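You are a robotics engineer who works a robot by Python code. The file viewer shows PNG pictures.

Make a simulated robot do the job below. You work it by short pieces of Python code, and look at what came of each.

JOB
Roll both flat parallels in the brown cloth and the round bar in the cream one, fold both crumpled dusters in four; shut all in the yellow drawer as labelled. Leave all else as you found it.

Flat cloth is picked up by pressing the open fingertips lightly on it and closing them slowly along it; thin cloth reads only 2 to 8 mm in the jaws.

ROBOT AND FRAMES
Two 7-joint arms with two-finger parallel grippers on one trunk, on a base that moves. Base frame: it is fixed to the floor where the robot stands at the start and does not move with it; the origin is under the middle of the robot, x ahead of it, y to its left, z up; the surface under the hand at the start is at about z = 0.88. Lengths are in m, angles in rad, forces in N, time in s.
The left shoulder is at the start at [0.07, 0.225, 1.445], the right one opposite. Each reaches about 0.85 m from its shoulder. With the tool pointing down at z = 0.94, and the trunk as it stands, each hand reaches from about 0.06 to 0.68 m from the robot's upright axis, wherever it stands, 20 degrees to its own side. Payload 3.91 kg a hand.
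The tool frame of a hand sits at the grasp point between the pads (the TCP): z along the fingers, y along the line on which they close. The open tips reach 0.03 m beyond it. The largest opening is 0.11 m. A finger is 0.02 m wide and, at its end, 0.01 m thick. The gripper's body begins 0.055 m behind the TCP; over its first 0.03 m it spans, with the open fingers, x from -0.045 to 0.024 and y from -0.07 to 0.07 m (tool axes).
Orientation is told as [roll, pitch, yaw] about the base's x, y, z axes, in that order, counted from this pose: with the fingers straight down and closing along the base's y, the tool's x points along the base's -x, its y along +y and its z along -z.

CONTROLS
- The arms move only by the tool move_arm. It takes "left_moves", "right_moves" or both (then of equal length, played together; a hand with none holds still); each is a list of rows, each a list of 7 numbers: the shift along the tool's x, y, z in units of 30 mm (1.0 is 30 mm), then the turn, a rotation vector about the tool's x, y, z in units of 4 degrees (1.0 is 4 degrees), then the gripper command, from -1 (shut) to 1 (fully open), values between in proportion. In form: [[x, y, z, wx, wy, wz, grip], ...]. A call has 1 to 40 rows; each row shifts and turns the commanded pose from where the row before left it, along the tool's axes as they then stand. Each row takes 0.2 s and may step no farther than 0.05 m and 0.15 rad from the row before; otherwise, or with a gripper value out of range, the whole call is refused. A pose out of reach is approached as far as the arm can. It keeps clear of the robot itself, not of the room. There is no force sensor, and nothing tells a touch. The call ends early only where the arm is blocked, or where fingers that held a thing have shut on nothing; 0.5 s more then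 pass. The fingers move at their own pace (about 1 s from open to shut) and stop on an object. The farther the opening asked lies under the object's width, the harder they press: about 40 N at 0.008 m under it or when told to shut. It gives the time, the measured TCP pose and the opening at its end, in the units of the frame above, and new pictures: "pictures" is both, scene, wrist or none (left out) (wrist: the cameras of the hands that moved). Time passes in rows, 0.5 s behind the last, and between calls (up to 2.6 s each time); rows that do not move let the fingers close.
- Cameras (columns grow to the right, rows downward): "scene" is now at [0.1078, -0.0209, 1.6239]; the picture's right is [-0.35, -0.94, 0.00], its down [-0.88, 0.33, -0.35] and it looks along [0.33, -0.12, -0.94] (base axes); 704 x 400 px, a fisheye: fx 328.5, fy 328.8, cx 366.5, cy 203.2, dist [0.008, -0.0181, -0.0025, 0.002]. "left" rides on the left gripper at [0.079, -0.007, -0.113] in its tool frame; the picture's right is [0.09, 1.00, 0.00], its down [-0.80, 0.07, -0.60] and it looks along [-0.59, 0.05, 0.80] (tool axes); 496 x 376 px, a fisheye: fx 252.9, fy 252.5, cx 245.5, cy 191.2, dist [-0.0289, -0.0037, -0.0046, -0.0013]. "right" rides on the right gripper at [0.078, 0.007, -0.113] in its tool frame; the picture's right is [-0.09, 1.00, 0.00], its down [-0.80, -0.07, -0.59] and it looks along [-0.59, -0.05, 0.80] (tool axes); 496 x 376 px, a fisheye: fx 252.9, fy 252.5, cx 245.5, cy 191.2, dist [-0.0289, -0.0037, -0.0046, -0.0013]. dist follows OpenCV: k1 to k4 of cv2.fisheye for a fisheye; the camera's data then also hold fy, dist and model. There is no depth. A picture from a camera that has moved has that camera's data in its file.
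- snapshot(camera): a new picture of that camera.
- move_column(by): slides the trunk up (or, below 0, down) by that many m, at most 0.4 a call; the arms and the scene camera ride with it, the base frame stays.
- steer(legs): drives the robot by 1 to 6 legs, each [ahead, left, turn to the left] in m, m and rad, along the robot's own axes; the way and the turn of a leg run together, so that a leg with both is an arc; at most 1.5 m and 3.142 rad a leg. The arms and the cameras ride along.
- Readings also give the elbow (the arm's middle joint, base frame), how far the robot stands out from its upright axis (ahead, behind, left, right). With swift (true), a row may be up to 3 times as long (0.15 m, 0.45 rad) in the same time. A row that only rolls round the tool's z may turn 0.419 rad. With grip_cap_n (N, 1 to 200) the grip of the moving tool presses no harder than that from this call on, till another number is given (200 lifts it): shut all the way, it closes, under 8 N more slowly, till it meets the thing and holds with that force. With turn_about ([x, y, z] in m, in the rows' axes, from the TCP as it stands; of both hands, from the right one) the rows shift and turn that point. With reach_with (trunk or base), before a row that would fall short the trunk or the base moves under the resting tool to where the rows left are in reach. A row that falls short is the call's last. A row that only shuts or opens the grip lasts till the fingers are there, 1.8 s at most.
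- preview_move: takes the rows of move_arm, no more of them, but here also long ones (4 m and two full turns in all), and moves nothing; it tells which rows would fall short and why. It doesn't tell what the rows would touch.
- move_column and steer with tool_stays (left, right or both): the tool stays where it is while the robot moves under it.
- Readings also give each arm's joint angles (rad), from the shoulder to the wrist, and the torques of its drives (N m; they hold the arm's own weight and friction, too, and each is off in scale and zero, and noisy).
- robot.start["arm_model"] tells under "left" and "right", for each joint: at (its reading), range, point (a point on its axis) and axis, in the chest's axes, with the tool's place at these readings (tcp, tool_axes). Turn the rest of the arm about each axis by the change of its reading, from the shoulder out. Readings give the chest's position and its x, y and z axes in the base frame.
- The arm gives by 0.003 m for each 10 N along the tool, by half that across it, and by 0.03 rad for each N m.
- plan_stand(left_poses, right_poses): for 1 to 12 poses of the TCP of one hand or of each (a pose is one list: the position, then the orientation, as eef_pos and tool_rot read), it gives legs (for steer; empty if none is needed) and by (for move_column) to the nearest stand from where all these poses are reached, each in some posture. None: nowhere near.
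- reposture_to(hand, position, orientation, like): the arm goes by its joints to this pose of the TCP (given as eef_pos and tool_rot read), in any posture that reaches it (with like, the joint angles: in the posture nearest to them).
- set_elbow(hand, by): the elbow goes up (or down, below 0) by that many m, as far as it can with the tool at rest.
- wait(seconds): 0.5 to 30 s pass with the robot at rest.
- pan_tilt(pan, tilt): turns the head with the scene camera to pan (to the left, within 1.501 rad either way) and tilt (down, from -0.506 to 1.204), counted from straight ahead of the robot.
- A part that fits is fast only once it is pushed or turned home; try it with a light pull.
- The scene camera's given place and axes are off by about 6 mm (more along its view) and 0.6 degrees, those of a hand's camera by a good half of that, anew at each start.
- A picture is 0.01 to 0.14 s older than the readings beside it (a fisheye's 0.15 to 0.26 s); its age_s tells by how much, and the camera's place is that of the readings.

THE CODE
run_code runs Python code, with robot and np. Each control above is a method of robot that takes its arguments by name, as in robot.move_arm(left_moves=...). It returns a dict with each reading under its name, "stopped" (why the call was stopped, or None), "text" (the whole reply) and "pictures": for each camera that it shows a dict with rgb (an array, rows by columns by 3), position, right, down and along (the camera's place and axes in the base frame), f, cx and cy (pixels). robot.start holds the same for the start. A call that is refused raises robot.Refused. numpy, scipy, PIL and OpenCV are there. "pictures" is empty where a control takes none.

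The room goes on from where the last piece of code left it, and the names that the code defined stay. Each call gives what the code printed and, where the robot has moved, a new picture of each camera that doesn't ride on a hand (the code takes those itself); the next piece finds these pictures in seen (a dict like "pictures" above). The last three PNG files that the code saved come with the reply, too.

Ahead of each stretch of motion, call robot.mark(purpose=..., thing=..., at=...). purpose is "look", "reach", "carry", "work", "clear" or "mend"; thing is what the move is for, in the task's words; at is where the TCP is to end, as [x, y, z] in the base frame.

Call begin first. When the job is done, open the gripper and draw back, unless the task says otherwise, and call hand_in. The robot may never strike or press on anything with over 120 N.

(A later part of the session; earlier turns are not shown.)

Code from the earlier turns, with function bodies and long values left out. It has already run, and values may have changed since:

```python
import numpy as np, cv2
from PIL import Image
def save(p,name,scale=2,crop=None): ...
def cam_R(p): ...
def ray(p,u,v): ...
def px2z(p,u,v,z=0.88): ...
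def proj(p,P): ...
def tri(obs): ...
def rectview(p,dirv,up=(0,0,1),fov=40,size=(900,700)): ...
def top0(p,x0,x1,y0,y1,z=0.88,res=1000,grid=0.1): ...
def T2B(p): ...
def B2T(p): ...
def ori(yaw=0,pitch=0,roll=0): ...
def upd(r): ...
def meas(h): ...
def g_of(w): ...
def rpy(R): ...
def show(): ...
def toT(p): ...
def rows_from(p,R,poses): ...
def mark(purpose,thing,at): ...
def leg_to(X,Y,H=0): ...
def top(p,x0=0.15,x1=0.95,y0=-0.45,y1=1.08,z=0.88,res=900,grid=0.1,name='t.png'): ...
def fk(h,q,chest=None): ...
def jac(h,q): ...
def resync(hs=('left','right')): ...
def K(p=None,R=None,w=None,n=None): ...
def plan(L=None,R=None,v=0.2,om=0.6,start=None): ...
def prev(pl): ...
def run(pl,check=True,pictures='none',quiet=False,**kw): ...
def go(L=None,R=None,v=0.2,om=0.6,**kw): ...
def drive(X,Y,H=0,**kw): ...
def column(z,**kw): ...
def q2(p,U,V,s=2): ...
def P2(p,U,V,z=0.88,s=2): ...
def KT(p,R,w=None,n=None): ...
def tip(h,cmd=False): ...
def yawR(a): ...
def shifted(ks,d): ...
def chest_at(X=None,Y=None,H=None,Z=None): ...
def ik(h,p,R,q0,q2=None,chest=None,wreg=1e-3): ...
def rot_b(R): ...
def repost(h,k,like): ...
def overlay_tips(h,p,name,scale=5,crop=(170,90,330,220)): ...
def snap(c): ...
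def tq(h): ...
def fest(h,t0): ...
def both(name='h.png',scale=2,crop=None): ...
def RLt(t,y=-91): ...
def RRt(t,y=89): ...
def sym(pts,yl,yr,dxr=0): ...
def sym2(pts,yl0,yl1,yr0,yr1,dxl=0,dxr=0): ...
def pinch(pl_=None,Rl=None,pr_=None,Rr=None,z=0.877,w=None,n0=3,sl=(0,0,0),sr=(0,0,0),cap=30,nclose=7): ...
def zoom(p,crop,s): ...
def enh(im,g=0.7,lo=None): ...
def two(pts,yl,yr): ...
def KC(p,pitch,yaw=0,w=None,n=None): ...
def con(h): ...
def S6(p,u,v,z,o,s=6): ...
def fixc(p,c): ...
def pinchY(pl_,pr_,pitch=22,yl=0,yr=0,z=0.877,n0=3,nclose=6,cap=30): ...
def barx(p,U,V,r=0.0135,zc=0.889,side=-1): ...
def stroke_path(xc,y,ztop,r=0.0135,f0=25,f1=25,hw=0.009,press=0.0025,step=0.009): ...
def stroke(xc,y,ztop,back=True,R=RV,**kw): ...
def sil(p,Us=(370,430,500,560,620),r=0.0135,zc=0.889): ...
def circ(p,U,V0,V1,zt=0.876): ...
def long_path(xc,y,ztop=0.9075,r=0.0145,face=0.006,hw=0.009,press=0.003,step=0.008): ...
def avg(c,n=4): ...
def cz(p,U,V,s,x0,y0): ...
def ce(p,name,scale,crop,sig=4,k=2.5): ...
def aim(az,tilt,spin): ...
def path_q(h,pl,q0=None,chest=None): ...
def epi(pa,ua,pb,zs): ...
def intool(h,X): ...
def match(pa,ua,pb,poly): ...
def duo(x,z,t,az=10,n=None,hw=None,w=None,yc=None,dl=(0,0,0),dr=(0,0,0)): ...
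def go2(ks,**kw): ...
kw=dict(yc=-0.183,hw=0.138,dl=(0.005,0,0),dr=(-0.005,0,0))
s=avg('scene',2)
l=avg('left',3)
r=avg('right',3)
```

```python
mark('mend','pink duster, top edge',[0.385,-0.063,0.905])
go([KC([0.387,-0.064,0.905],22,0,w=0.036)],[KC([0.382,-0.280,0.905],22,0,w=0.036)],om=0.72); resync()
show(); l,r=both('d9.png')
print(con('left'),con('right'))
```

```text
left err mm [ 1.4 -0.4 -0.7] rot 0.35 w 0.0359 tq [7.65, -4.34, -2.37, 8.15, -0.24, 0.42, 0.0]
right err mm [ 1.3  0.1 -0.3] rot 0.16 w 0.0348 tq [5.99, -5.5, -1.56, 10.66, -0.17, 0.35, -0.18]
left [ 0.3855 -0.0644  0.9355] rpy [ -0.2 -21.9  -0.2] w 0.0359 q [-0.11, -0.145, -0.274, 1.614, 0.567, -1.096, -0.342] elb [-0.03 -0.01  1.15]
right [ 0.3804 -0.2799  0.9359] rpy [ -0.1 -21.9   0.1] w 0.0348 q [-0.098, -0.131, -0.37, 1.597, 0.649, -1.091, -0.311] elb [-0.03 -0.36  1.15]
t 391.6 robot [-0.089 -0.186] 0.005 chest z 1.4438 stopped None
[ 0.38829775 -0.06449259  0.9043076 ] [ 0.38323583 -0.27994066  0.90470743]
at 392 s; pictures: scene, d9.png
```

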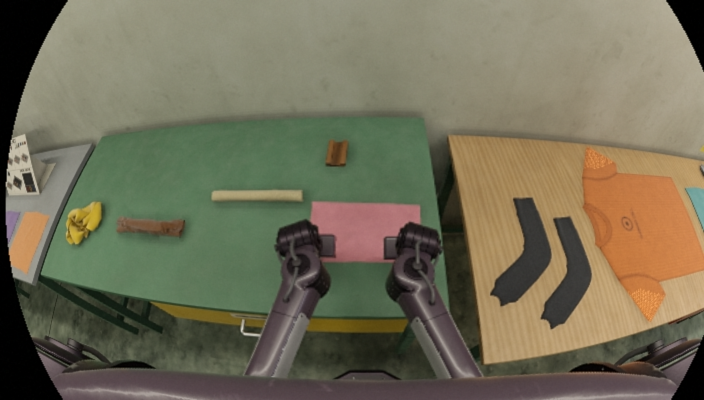

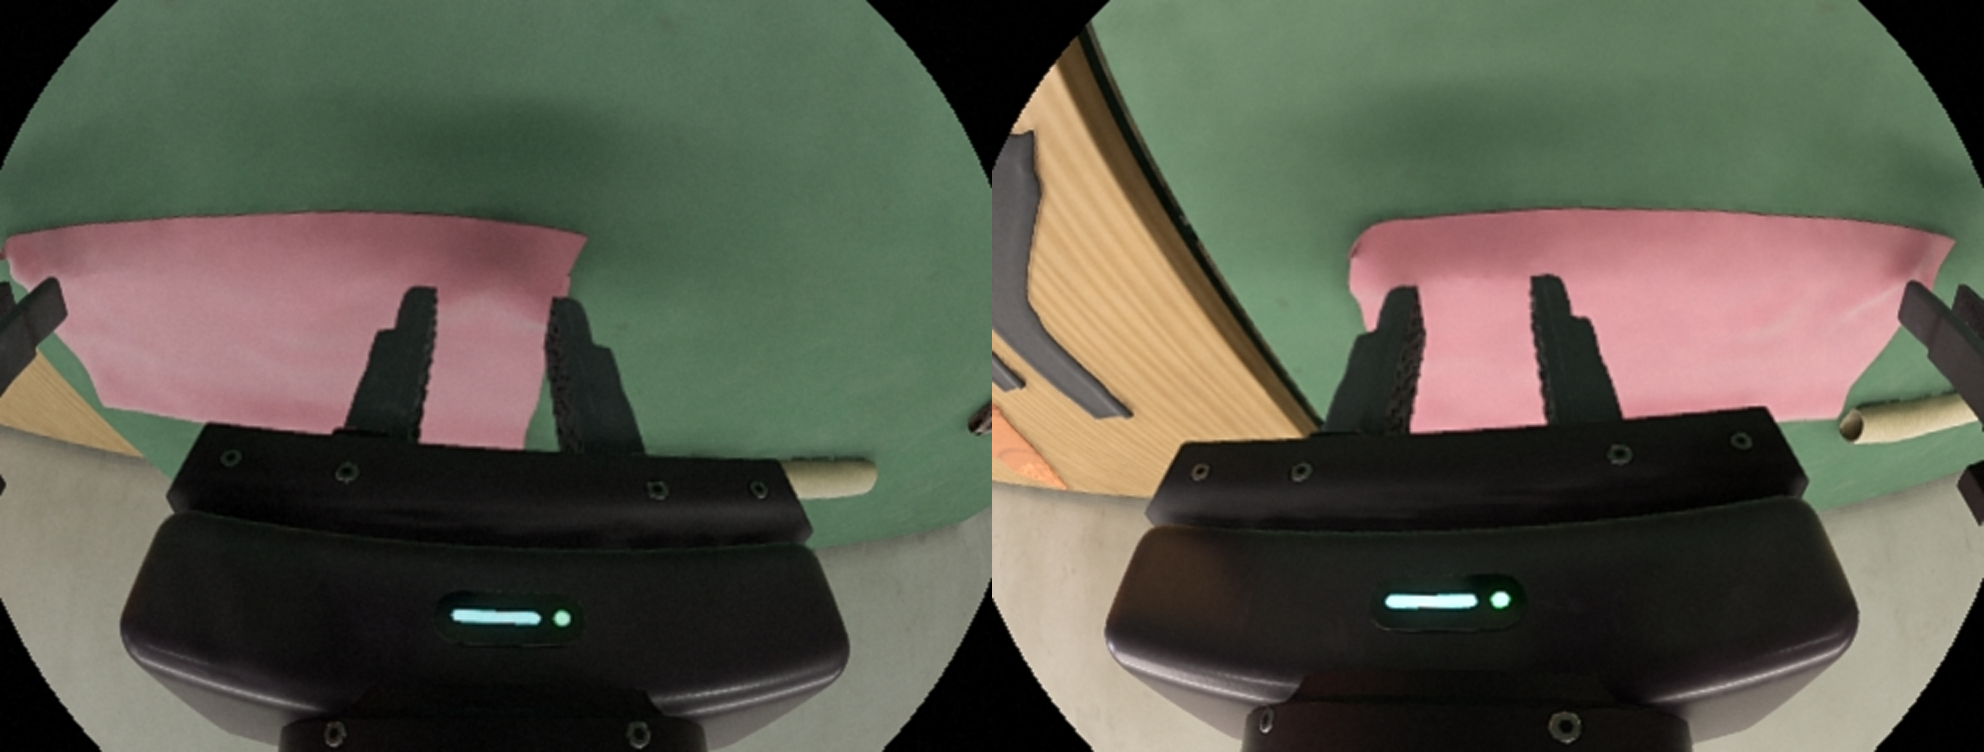

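```python
print([P2(l,U,V,0.878) for U,V in[(586,236),(500,220),(420,213),(570,276)]])
print([P2(r,U-992,V,0.878) for U,V in[(1375,225),(1450,215),(1540,210),(1352,255)]])
pinchY([0.3885,-0.066],[0.384,-0.278],z=0.878,n0=2,nclose=6); show()
l,r=both('d10.png')
```

```text
[array([ 0.3815, -0.0341,  0.878 ]), array([ 0.3784, -0.0642,  0.878 ]), array([ 0.3776, -0.091 ,  0.878 ]), array([ 0.4021, -0.0358,  0.878 ])]
[array([ 0.3765, -0.3121,  0.878 ]), array([ 0.3758, -0.2859,  0.878 ]), array([ 0.3765, -0.2554,  0.878 ]), array([ 0.3895, -0.324 ,  0.878 ])]
left err mm [ 0.1 -2.8  3.8] rot 0.64 w 0.0023 tq [4.86, -1.52, 0.86, 5.33, 0.96, 0.1, 0.06]
right err mm [-0.1  4.7  3.7] rot 0.86 w 0.0018 tq [4.82, 0.04, 3.26, 7.94, 1.11, 0.44, -0.12]
left [ 0.3857 -0.0688  0.913 ] rpy [ -0.5 -22.4   0.1] w 0.0023 q [-0.106, -0.134, -0.265, 1.543, 0.468, -1.035, -0.237] elb [-0.03 -0.01  1.15]
right [ 0.381  -0.2733  0.9129] rpy [  0.8 -22.2   0.1] w 0.0018 q [-0.098, -0.136, -0.342, 1.524, 0.525, -1.033, -0.211] elb [-0.03 -0.36  1.15]
t 395.7 robot [-0.089 -0.186] 0.005 chest z 1.4438 stopped None
at 396 s; pictures: scene, d10.png
```

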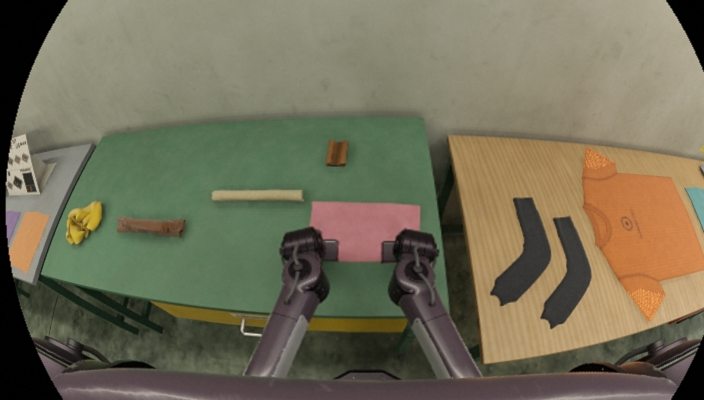

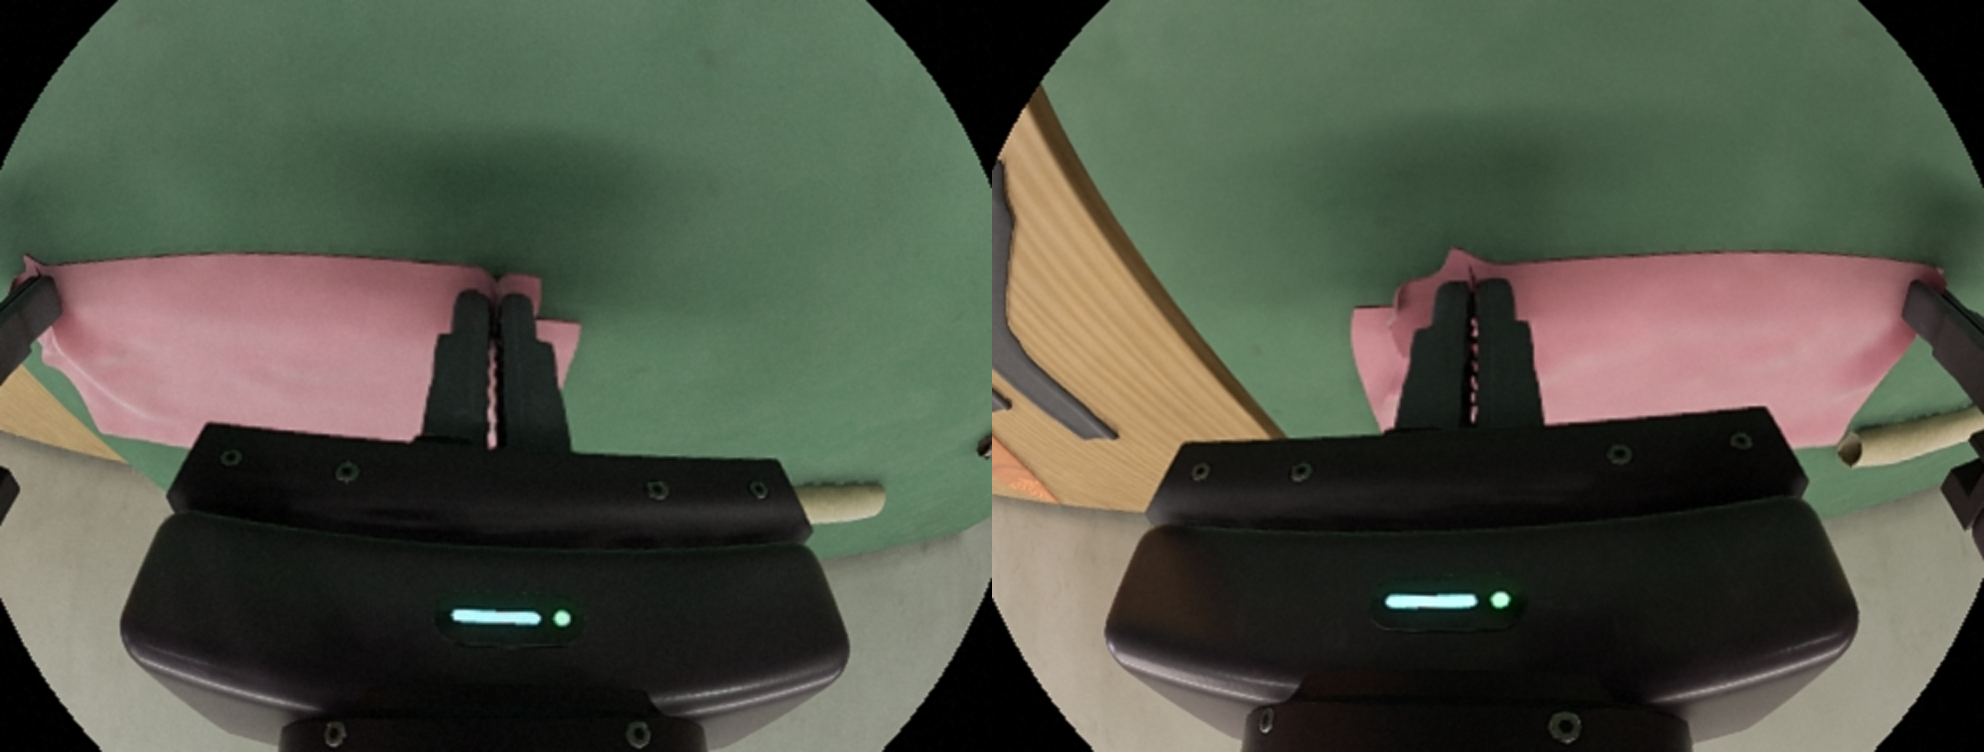

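```python
def duoY(x,z,p,n=None,w=None,yl=-0.079,yr=-0.266,dl=0.006,dr=-0.006):
    return KC([x+dl,yl,z],p,0,w,n),KC([x+dr,yr,z],p,0,w,n)
mark('mend','pink duster, first fold',[0.41,-0.079,0.915])
r_=go2([duoY(0.390,0.892,22,2,dl=0.002,dr=-0.002),duoY(0.43,0.94,24,2,dl=0.003,dr=-0.003),duoY(0.505,1.015,30,3),duoY(0.572,1.025,36,3),duoY(0.575,1.012,36,1)])
s=avg('scene',2); top(s,0.33,0.70,-0.37,0.02,z=0.880,res=2600,grid=0.05,name='t.png'); l,r=both('d11.png')
```

```text
left err mm [ 0.6  0.7 -0.4] rot 0.46 w 0.0023 tq [15.5, -4.55, -1.56, 8.42, -0.04, 0.57, 0.03]
right err mm [-0.1 -0.5  0.6] rot 0.31 w 0.0018 tq [11.16, -4.0, -0.21, 11.13, 0.08, 0.51, -0.15]
at 399 s; pictures: scene, t.png, d11.png
```

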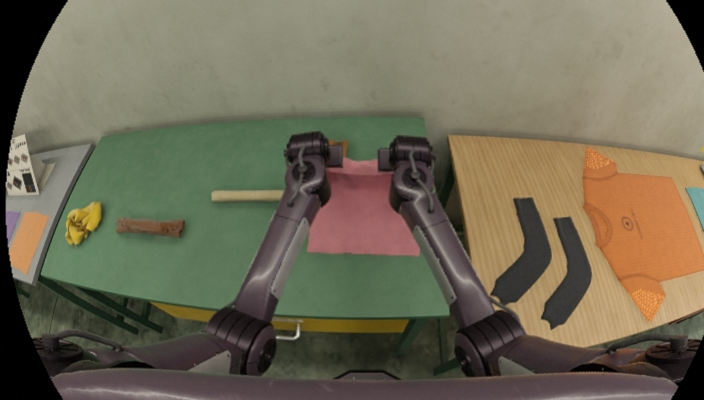

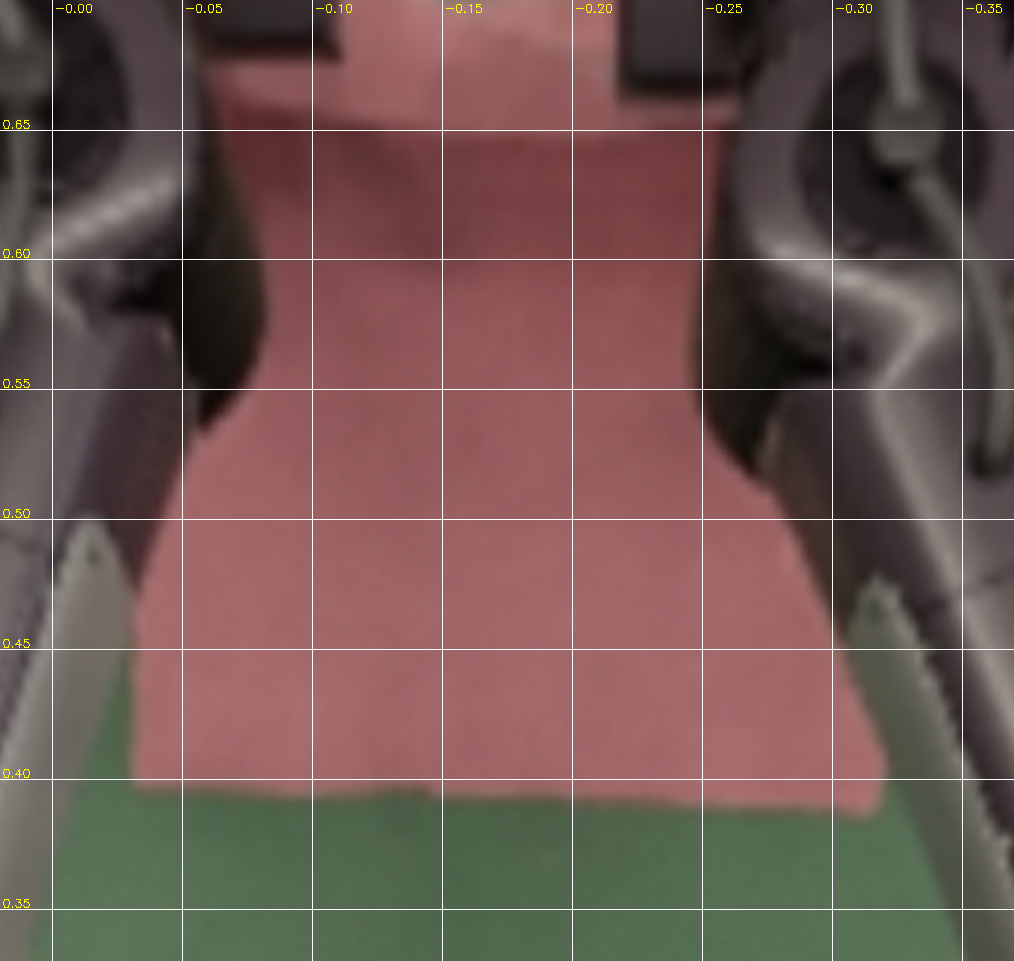

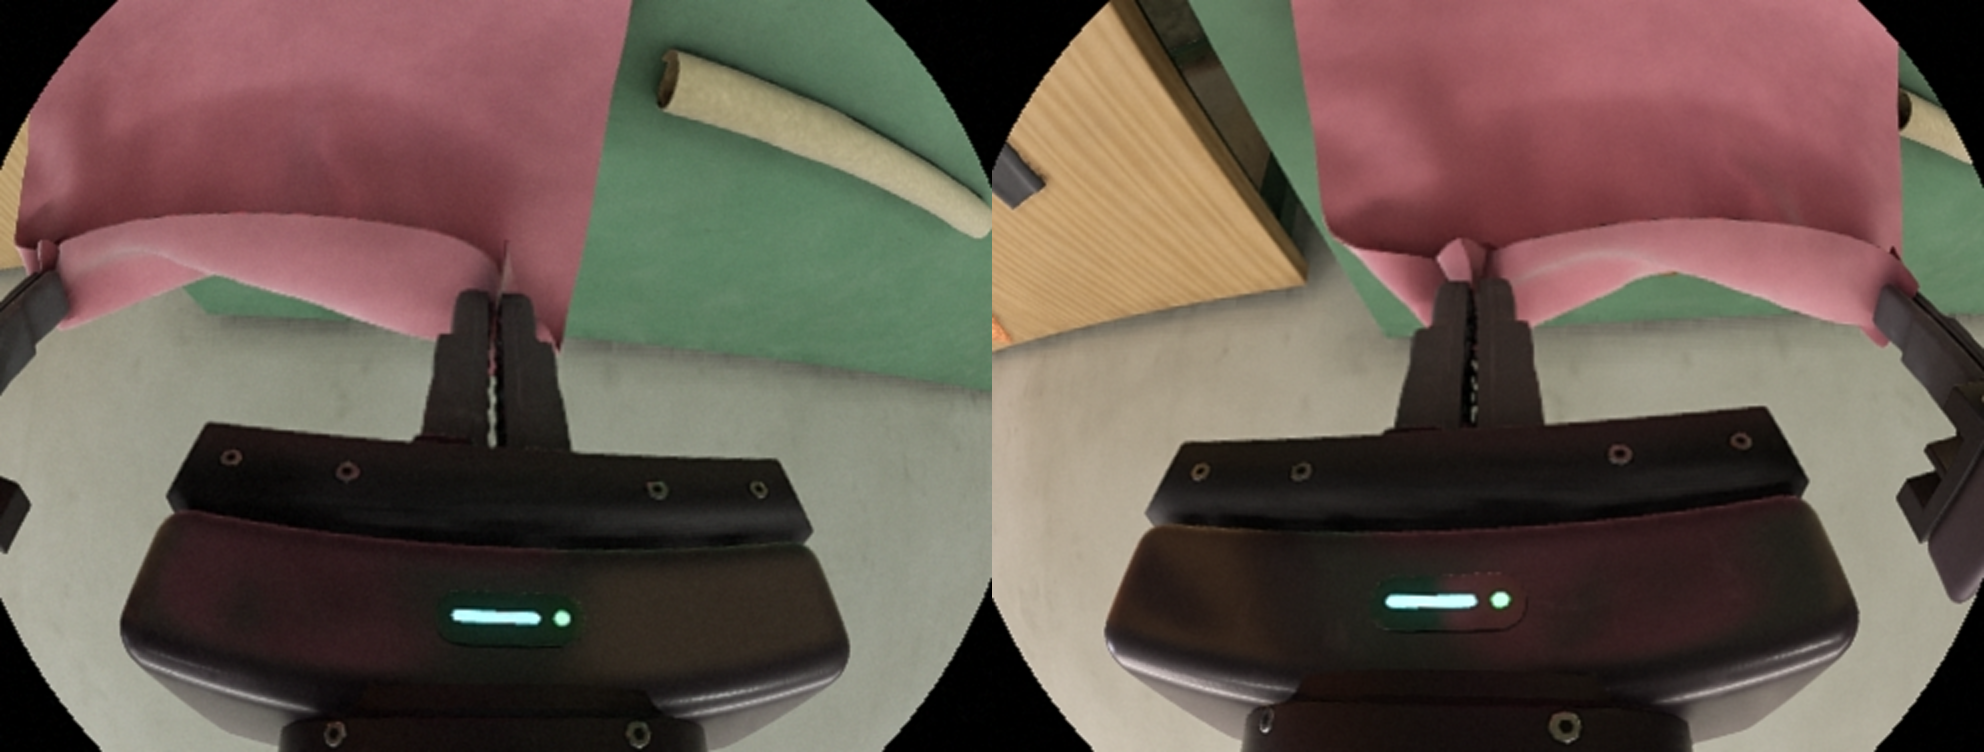

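```python
r_=go2([duoY(0.517,1.005,30,2),duoY(0.474,0.965,25,2),duoY(0.445,0.93,22,2),duoY(0.424,0.903,22,2),duoY(0.416,0.892,22,1)])
s=avg('scene',2); top(s,0.33,0.60,-0.37,0.02,z=0.880,res=2600,grid=0.05,name='t.png'); l,r=both('d11.png')
```

```text
left err mm [-0.1  0.5 -0.2] rot 0.29 w 0.0023 tq [9.87, -4.68, -1.44, 7.76, -0.08, 0.4, 0.02]
right err mm [ 0.3 -0.5  0.4] rot 0.29 w 0.0018 tq [7.68, -4.38, -1.24, 10.74, 0.1, 0.24, -0.17]
at 402 s; pictures: scene, t.png, d11.png
```

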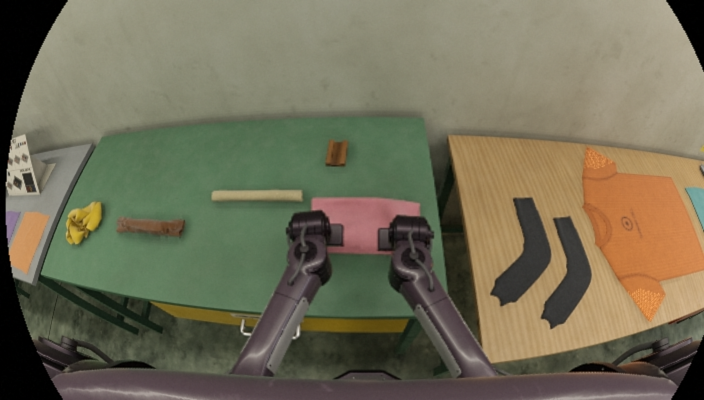

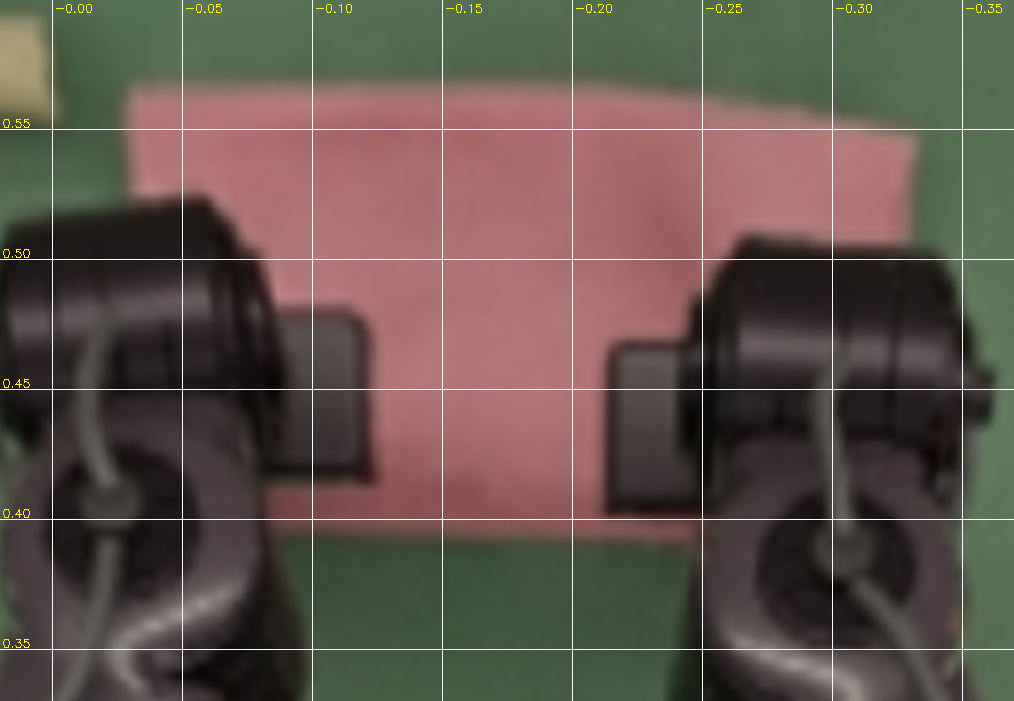

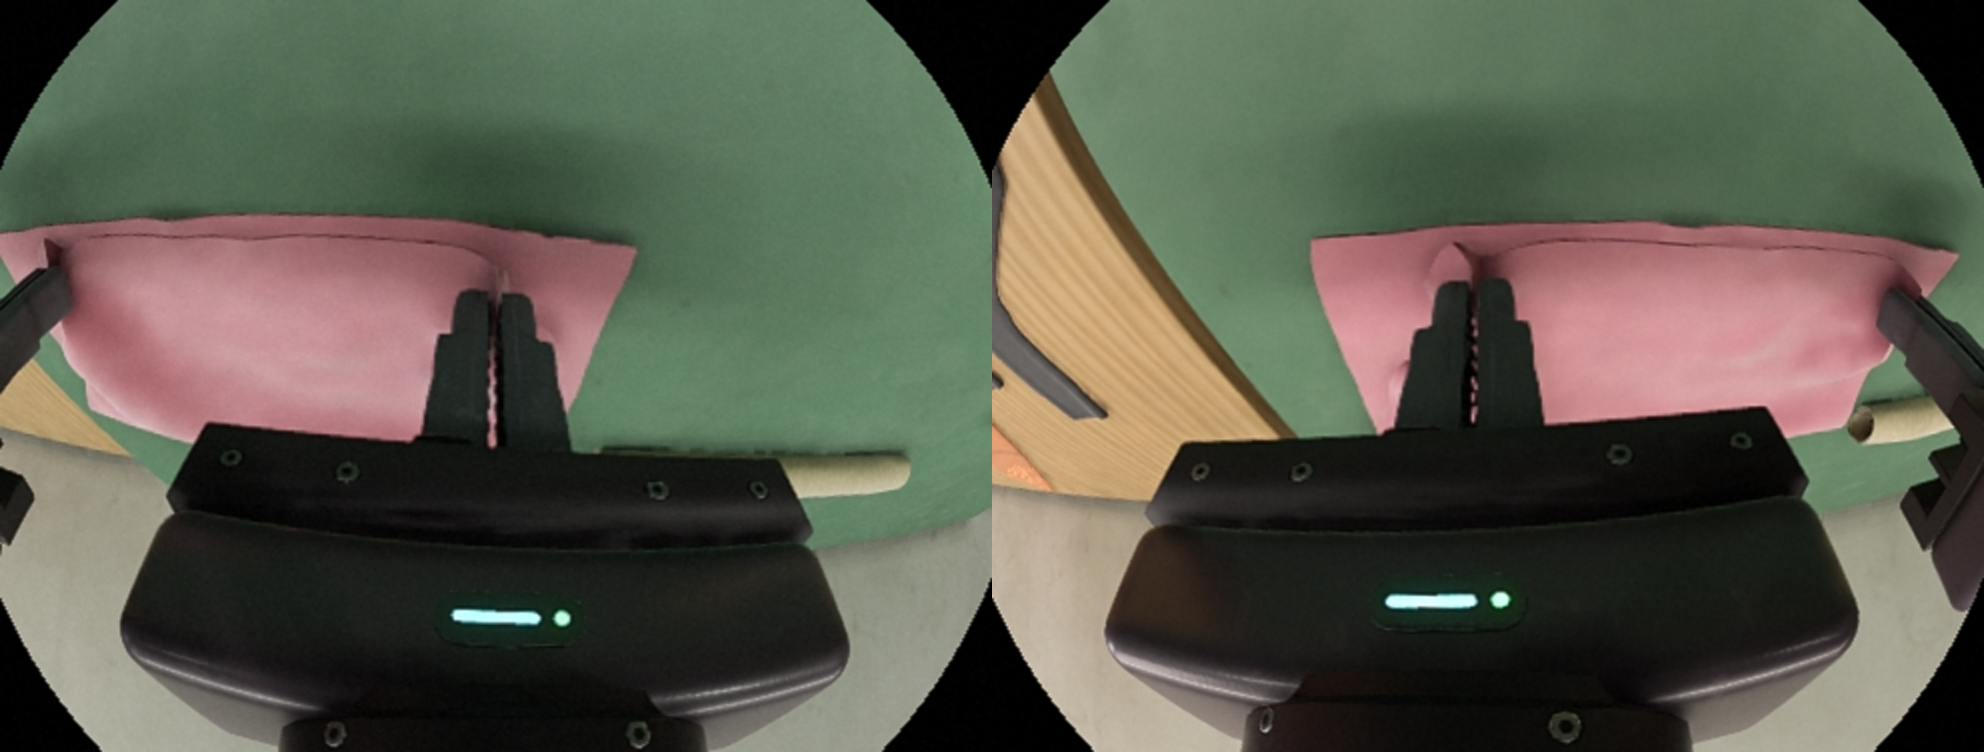

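```python
l=avg('left',3); r=avg('right',3); s=avg('scene',4)
ce(l,'a.png',8,(195,100,335,230),k=3,sig=3); ce(r,'b.png',8,(150,100,290,225),k=3,sig=3)
im=np.hstack([cv2.resize(enh(l['rgb'][105:225,0:90]),None,fx=7,fy=7,interpolation=cv2.INTER_CUBIC),cv2.resize(enh(r['rgb'][105:225,406:496]),None,fx=7,fy=7,interpolation=cv2.INTER_CUBIC)]); Image.fromarray(im).save('c.png')
```

```text
at 402 s; pictures: a.png, b.png, c.png
```

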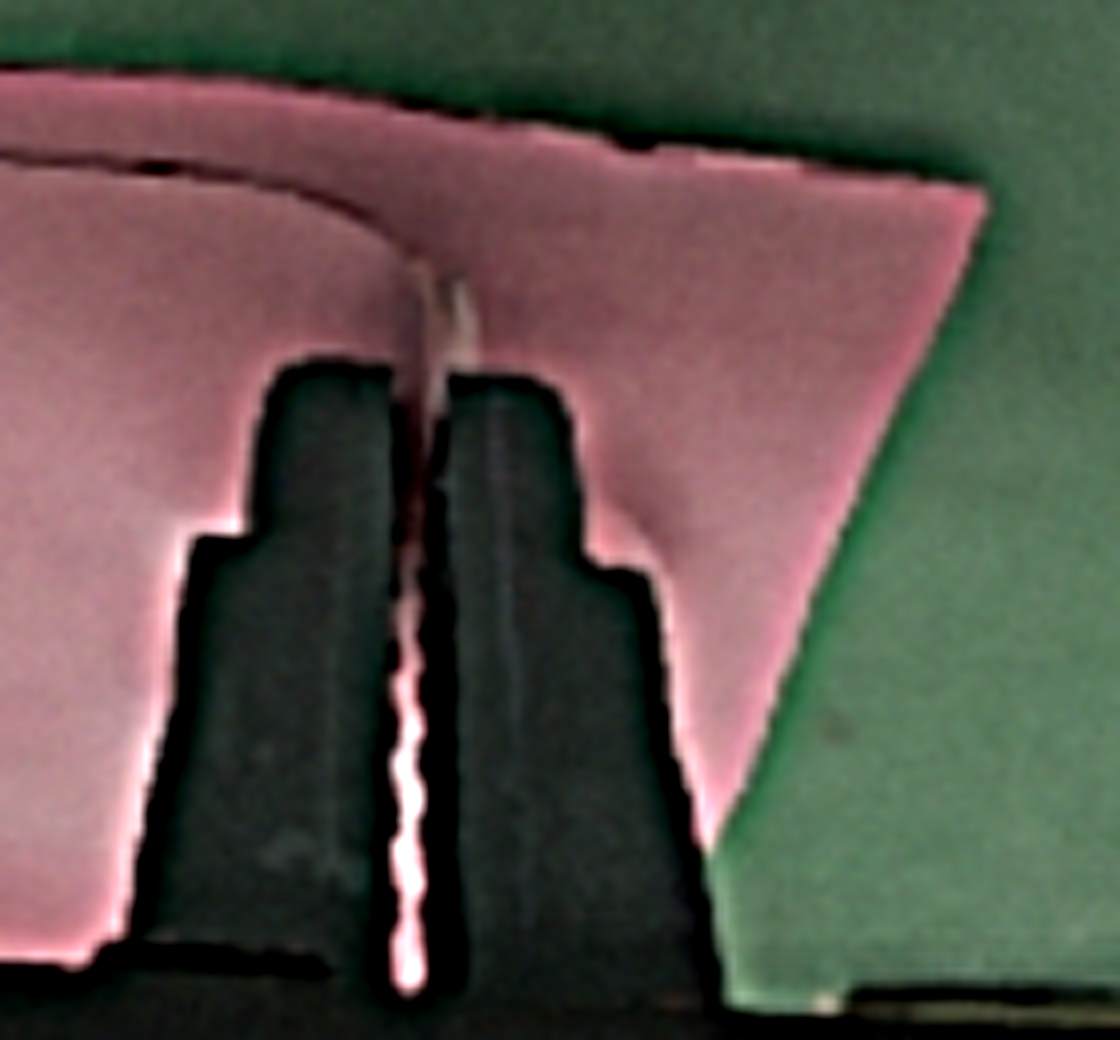

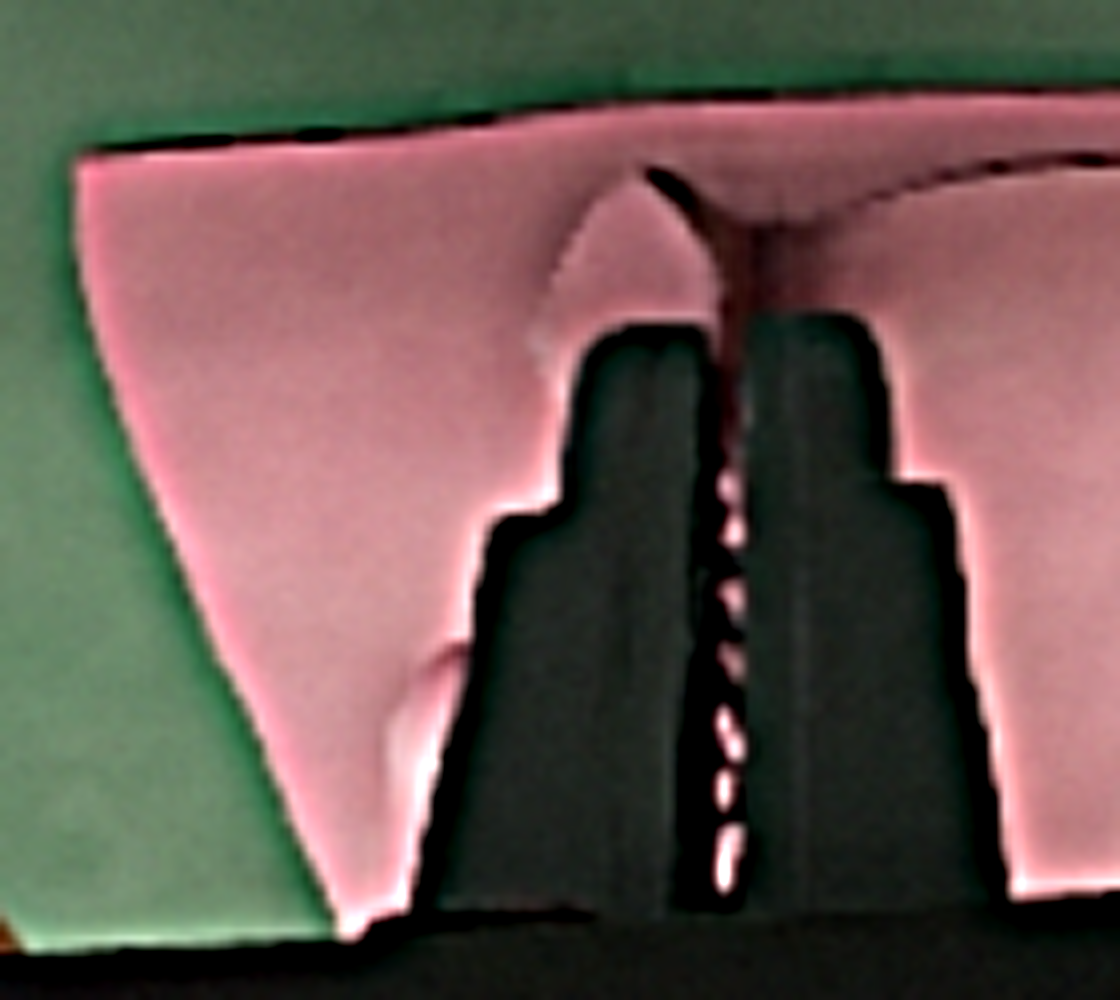

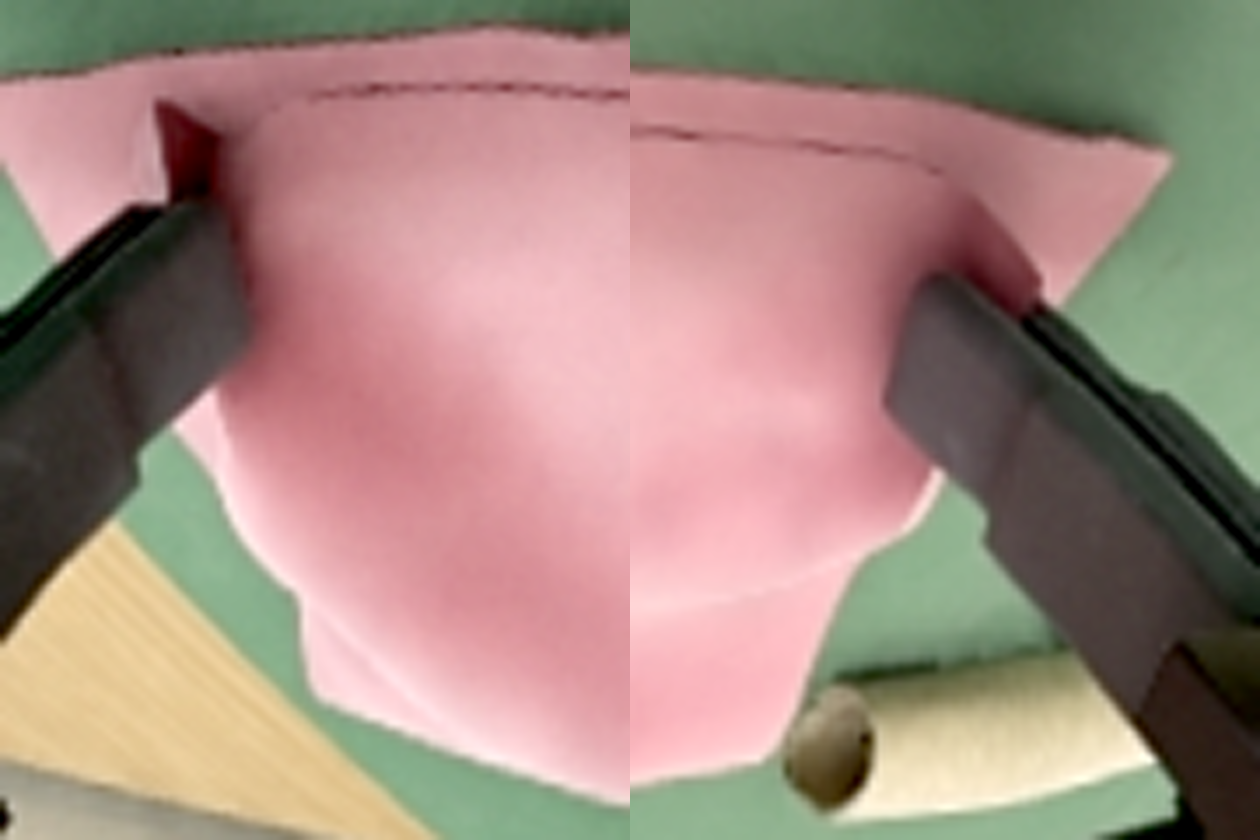

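```python
kw=dict(yl=-0.072,yr=-0.272)
go2([duoY(0.409,0.887,22,2,**kw)])
mark('clear','pink duster',[0.41,-0.06,0.96])
kw=dict(yl=-0.062,yr=-0.282)
go2([duoY(0.409,0.886,22,3,w=0.04,**kw),duoY(0.409,0.886,22,1,**kw),duoY(0.405,0.94,22,3,**kw)])
l=avg('left',2); r=avg('right',2); s=avg('scene',2)
ce(l,'a.png',5,(130,60,340,230),k=3,sig=3); ce(r,'b.png',5,(140,60,350,225),k=3,sig=3)
```

```text
left err mm [-0.2 -0.3  0.4] rot 0.22 w 0.0023 tq [9.35, -3.34, -0.66, 7.42, 0.42, 0.27, 0.07]
right err mm [-0.4  0.6  0.9] rot 0.3 w 0.0018 tq [7.08, -3.48, 0.59, 10.21, 0.36, 0.38, -0.1]
left err mm [-0.5  0.3 -0.3] rot 0.27 w 0.0398 tq [9.56, -3.99, -0.83, 7.97, -0.16, 0.43, 0.04]
right err mm [-0.9 -0.4  0.4] rot 0.25 w 0.0398 tq [7.59, -3.57, 0.56, 10.4, -0.04, 0.38, -0.12]
at 404 s; pictures: scene, a.png, b.png
```

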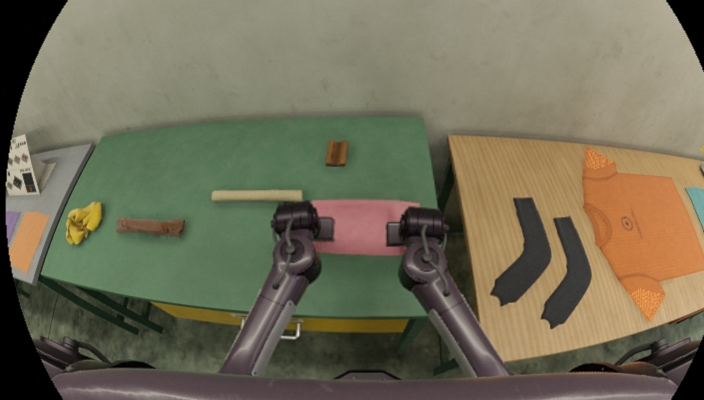

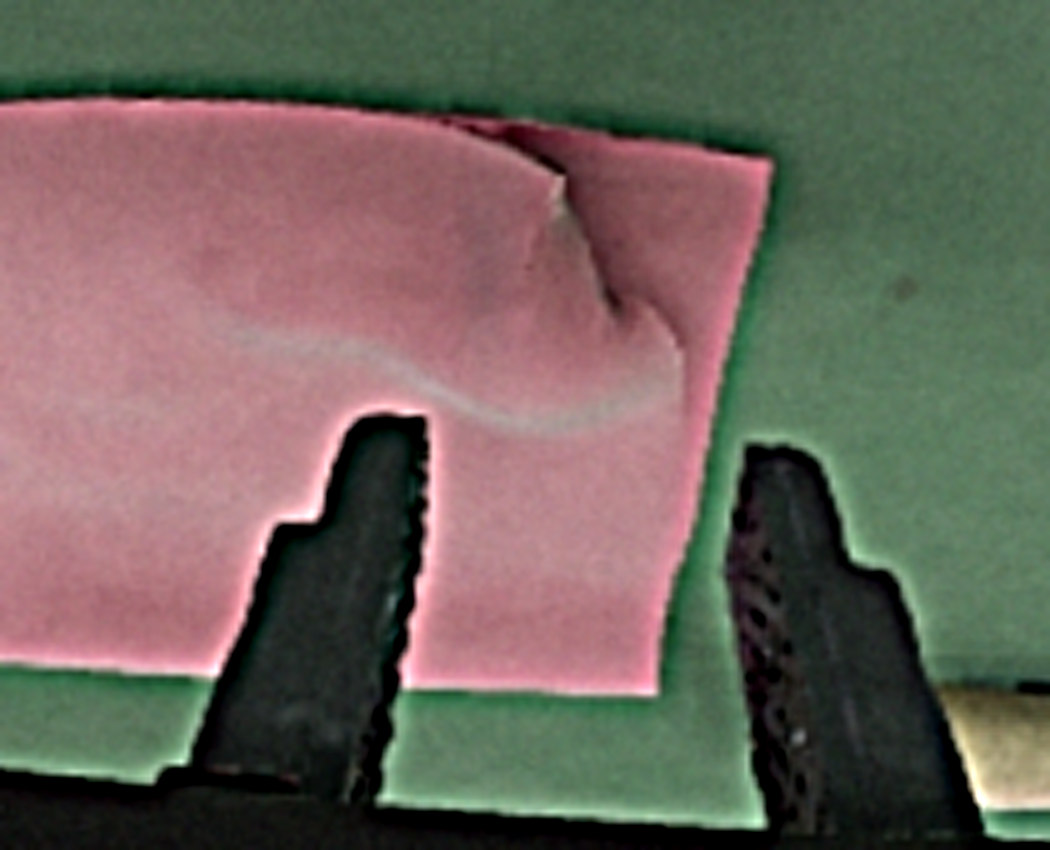

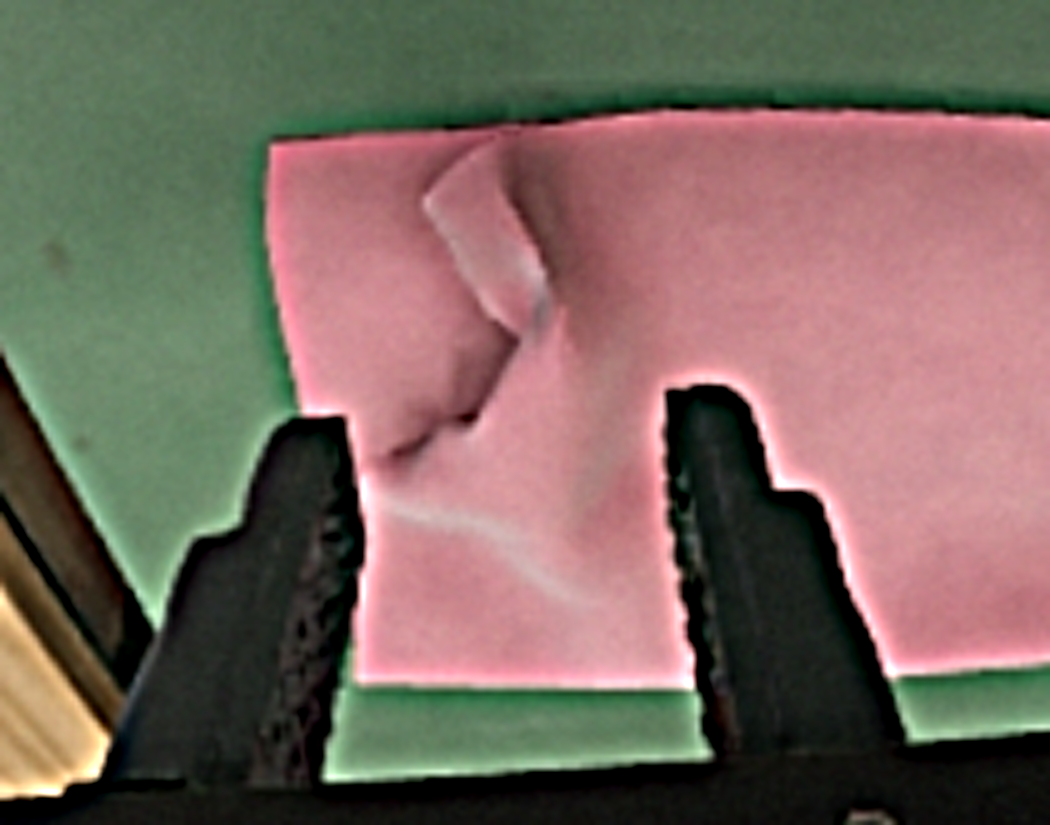

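```python
l=avg('left',5); r=avg('right',5); l_e,r_e=l,r
ce(l,'a.png',11,(205,70,305,160),k=3,sig=4); ce(r,'b.png',11,(180,70,280,170),k=3,sig=4)
A=cv2.resize(enh(l['rgb'][70:190,0:110]),None,fx=7,fy=7,interpolation=cv2.INTER_CUBIC);B=cv2.resize(enh(r['rgb'][70:190,386:496]),None,fx=7,fy=7,interpolation=cv2.INTER_CUBIC); Image.fromarray(np.hstack([A,B])).save('c.png')
```

```text
at 404 s; pictures: a.png, b.png, c.png
```

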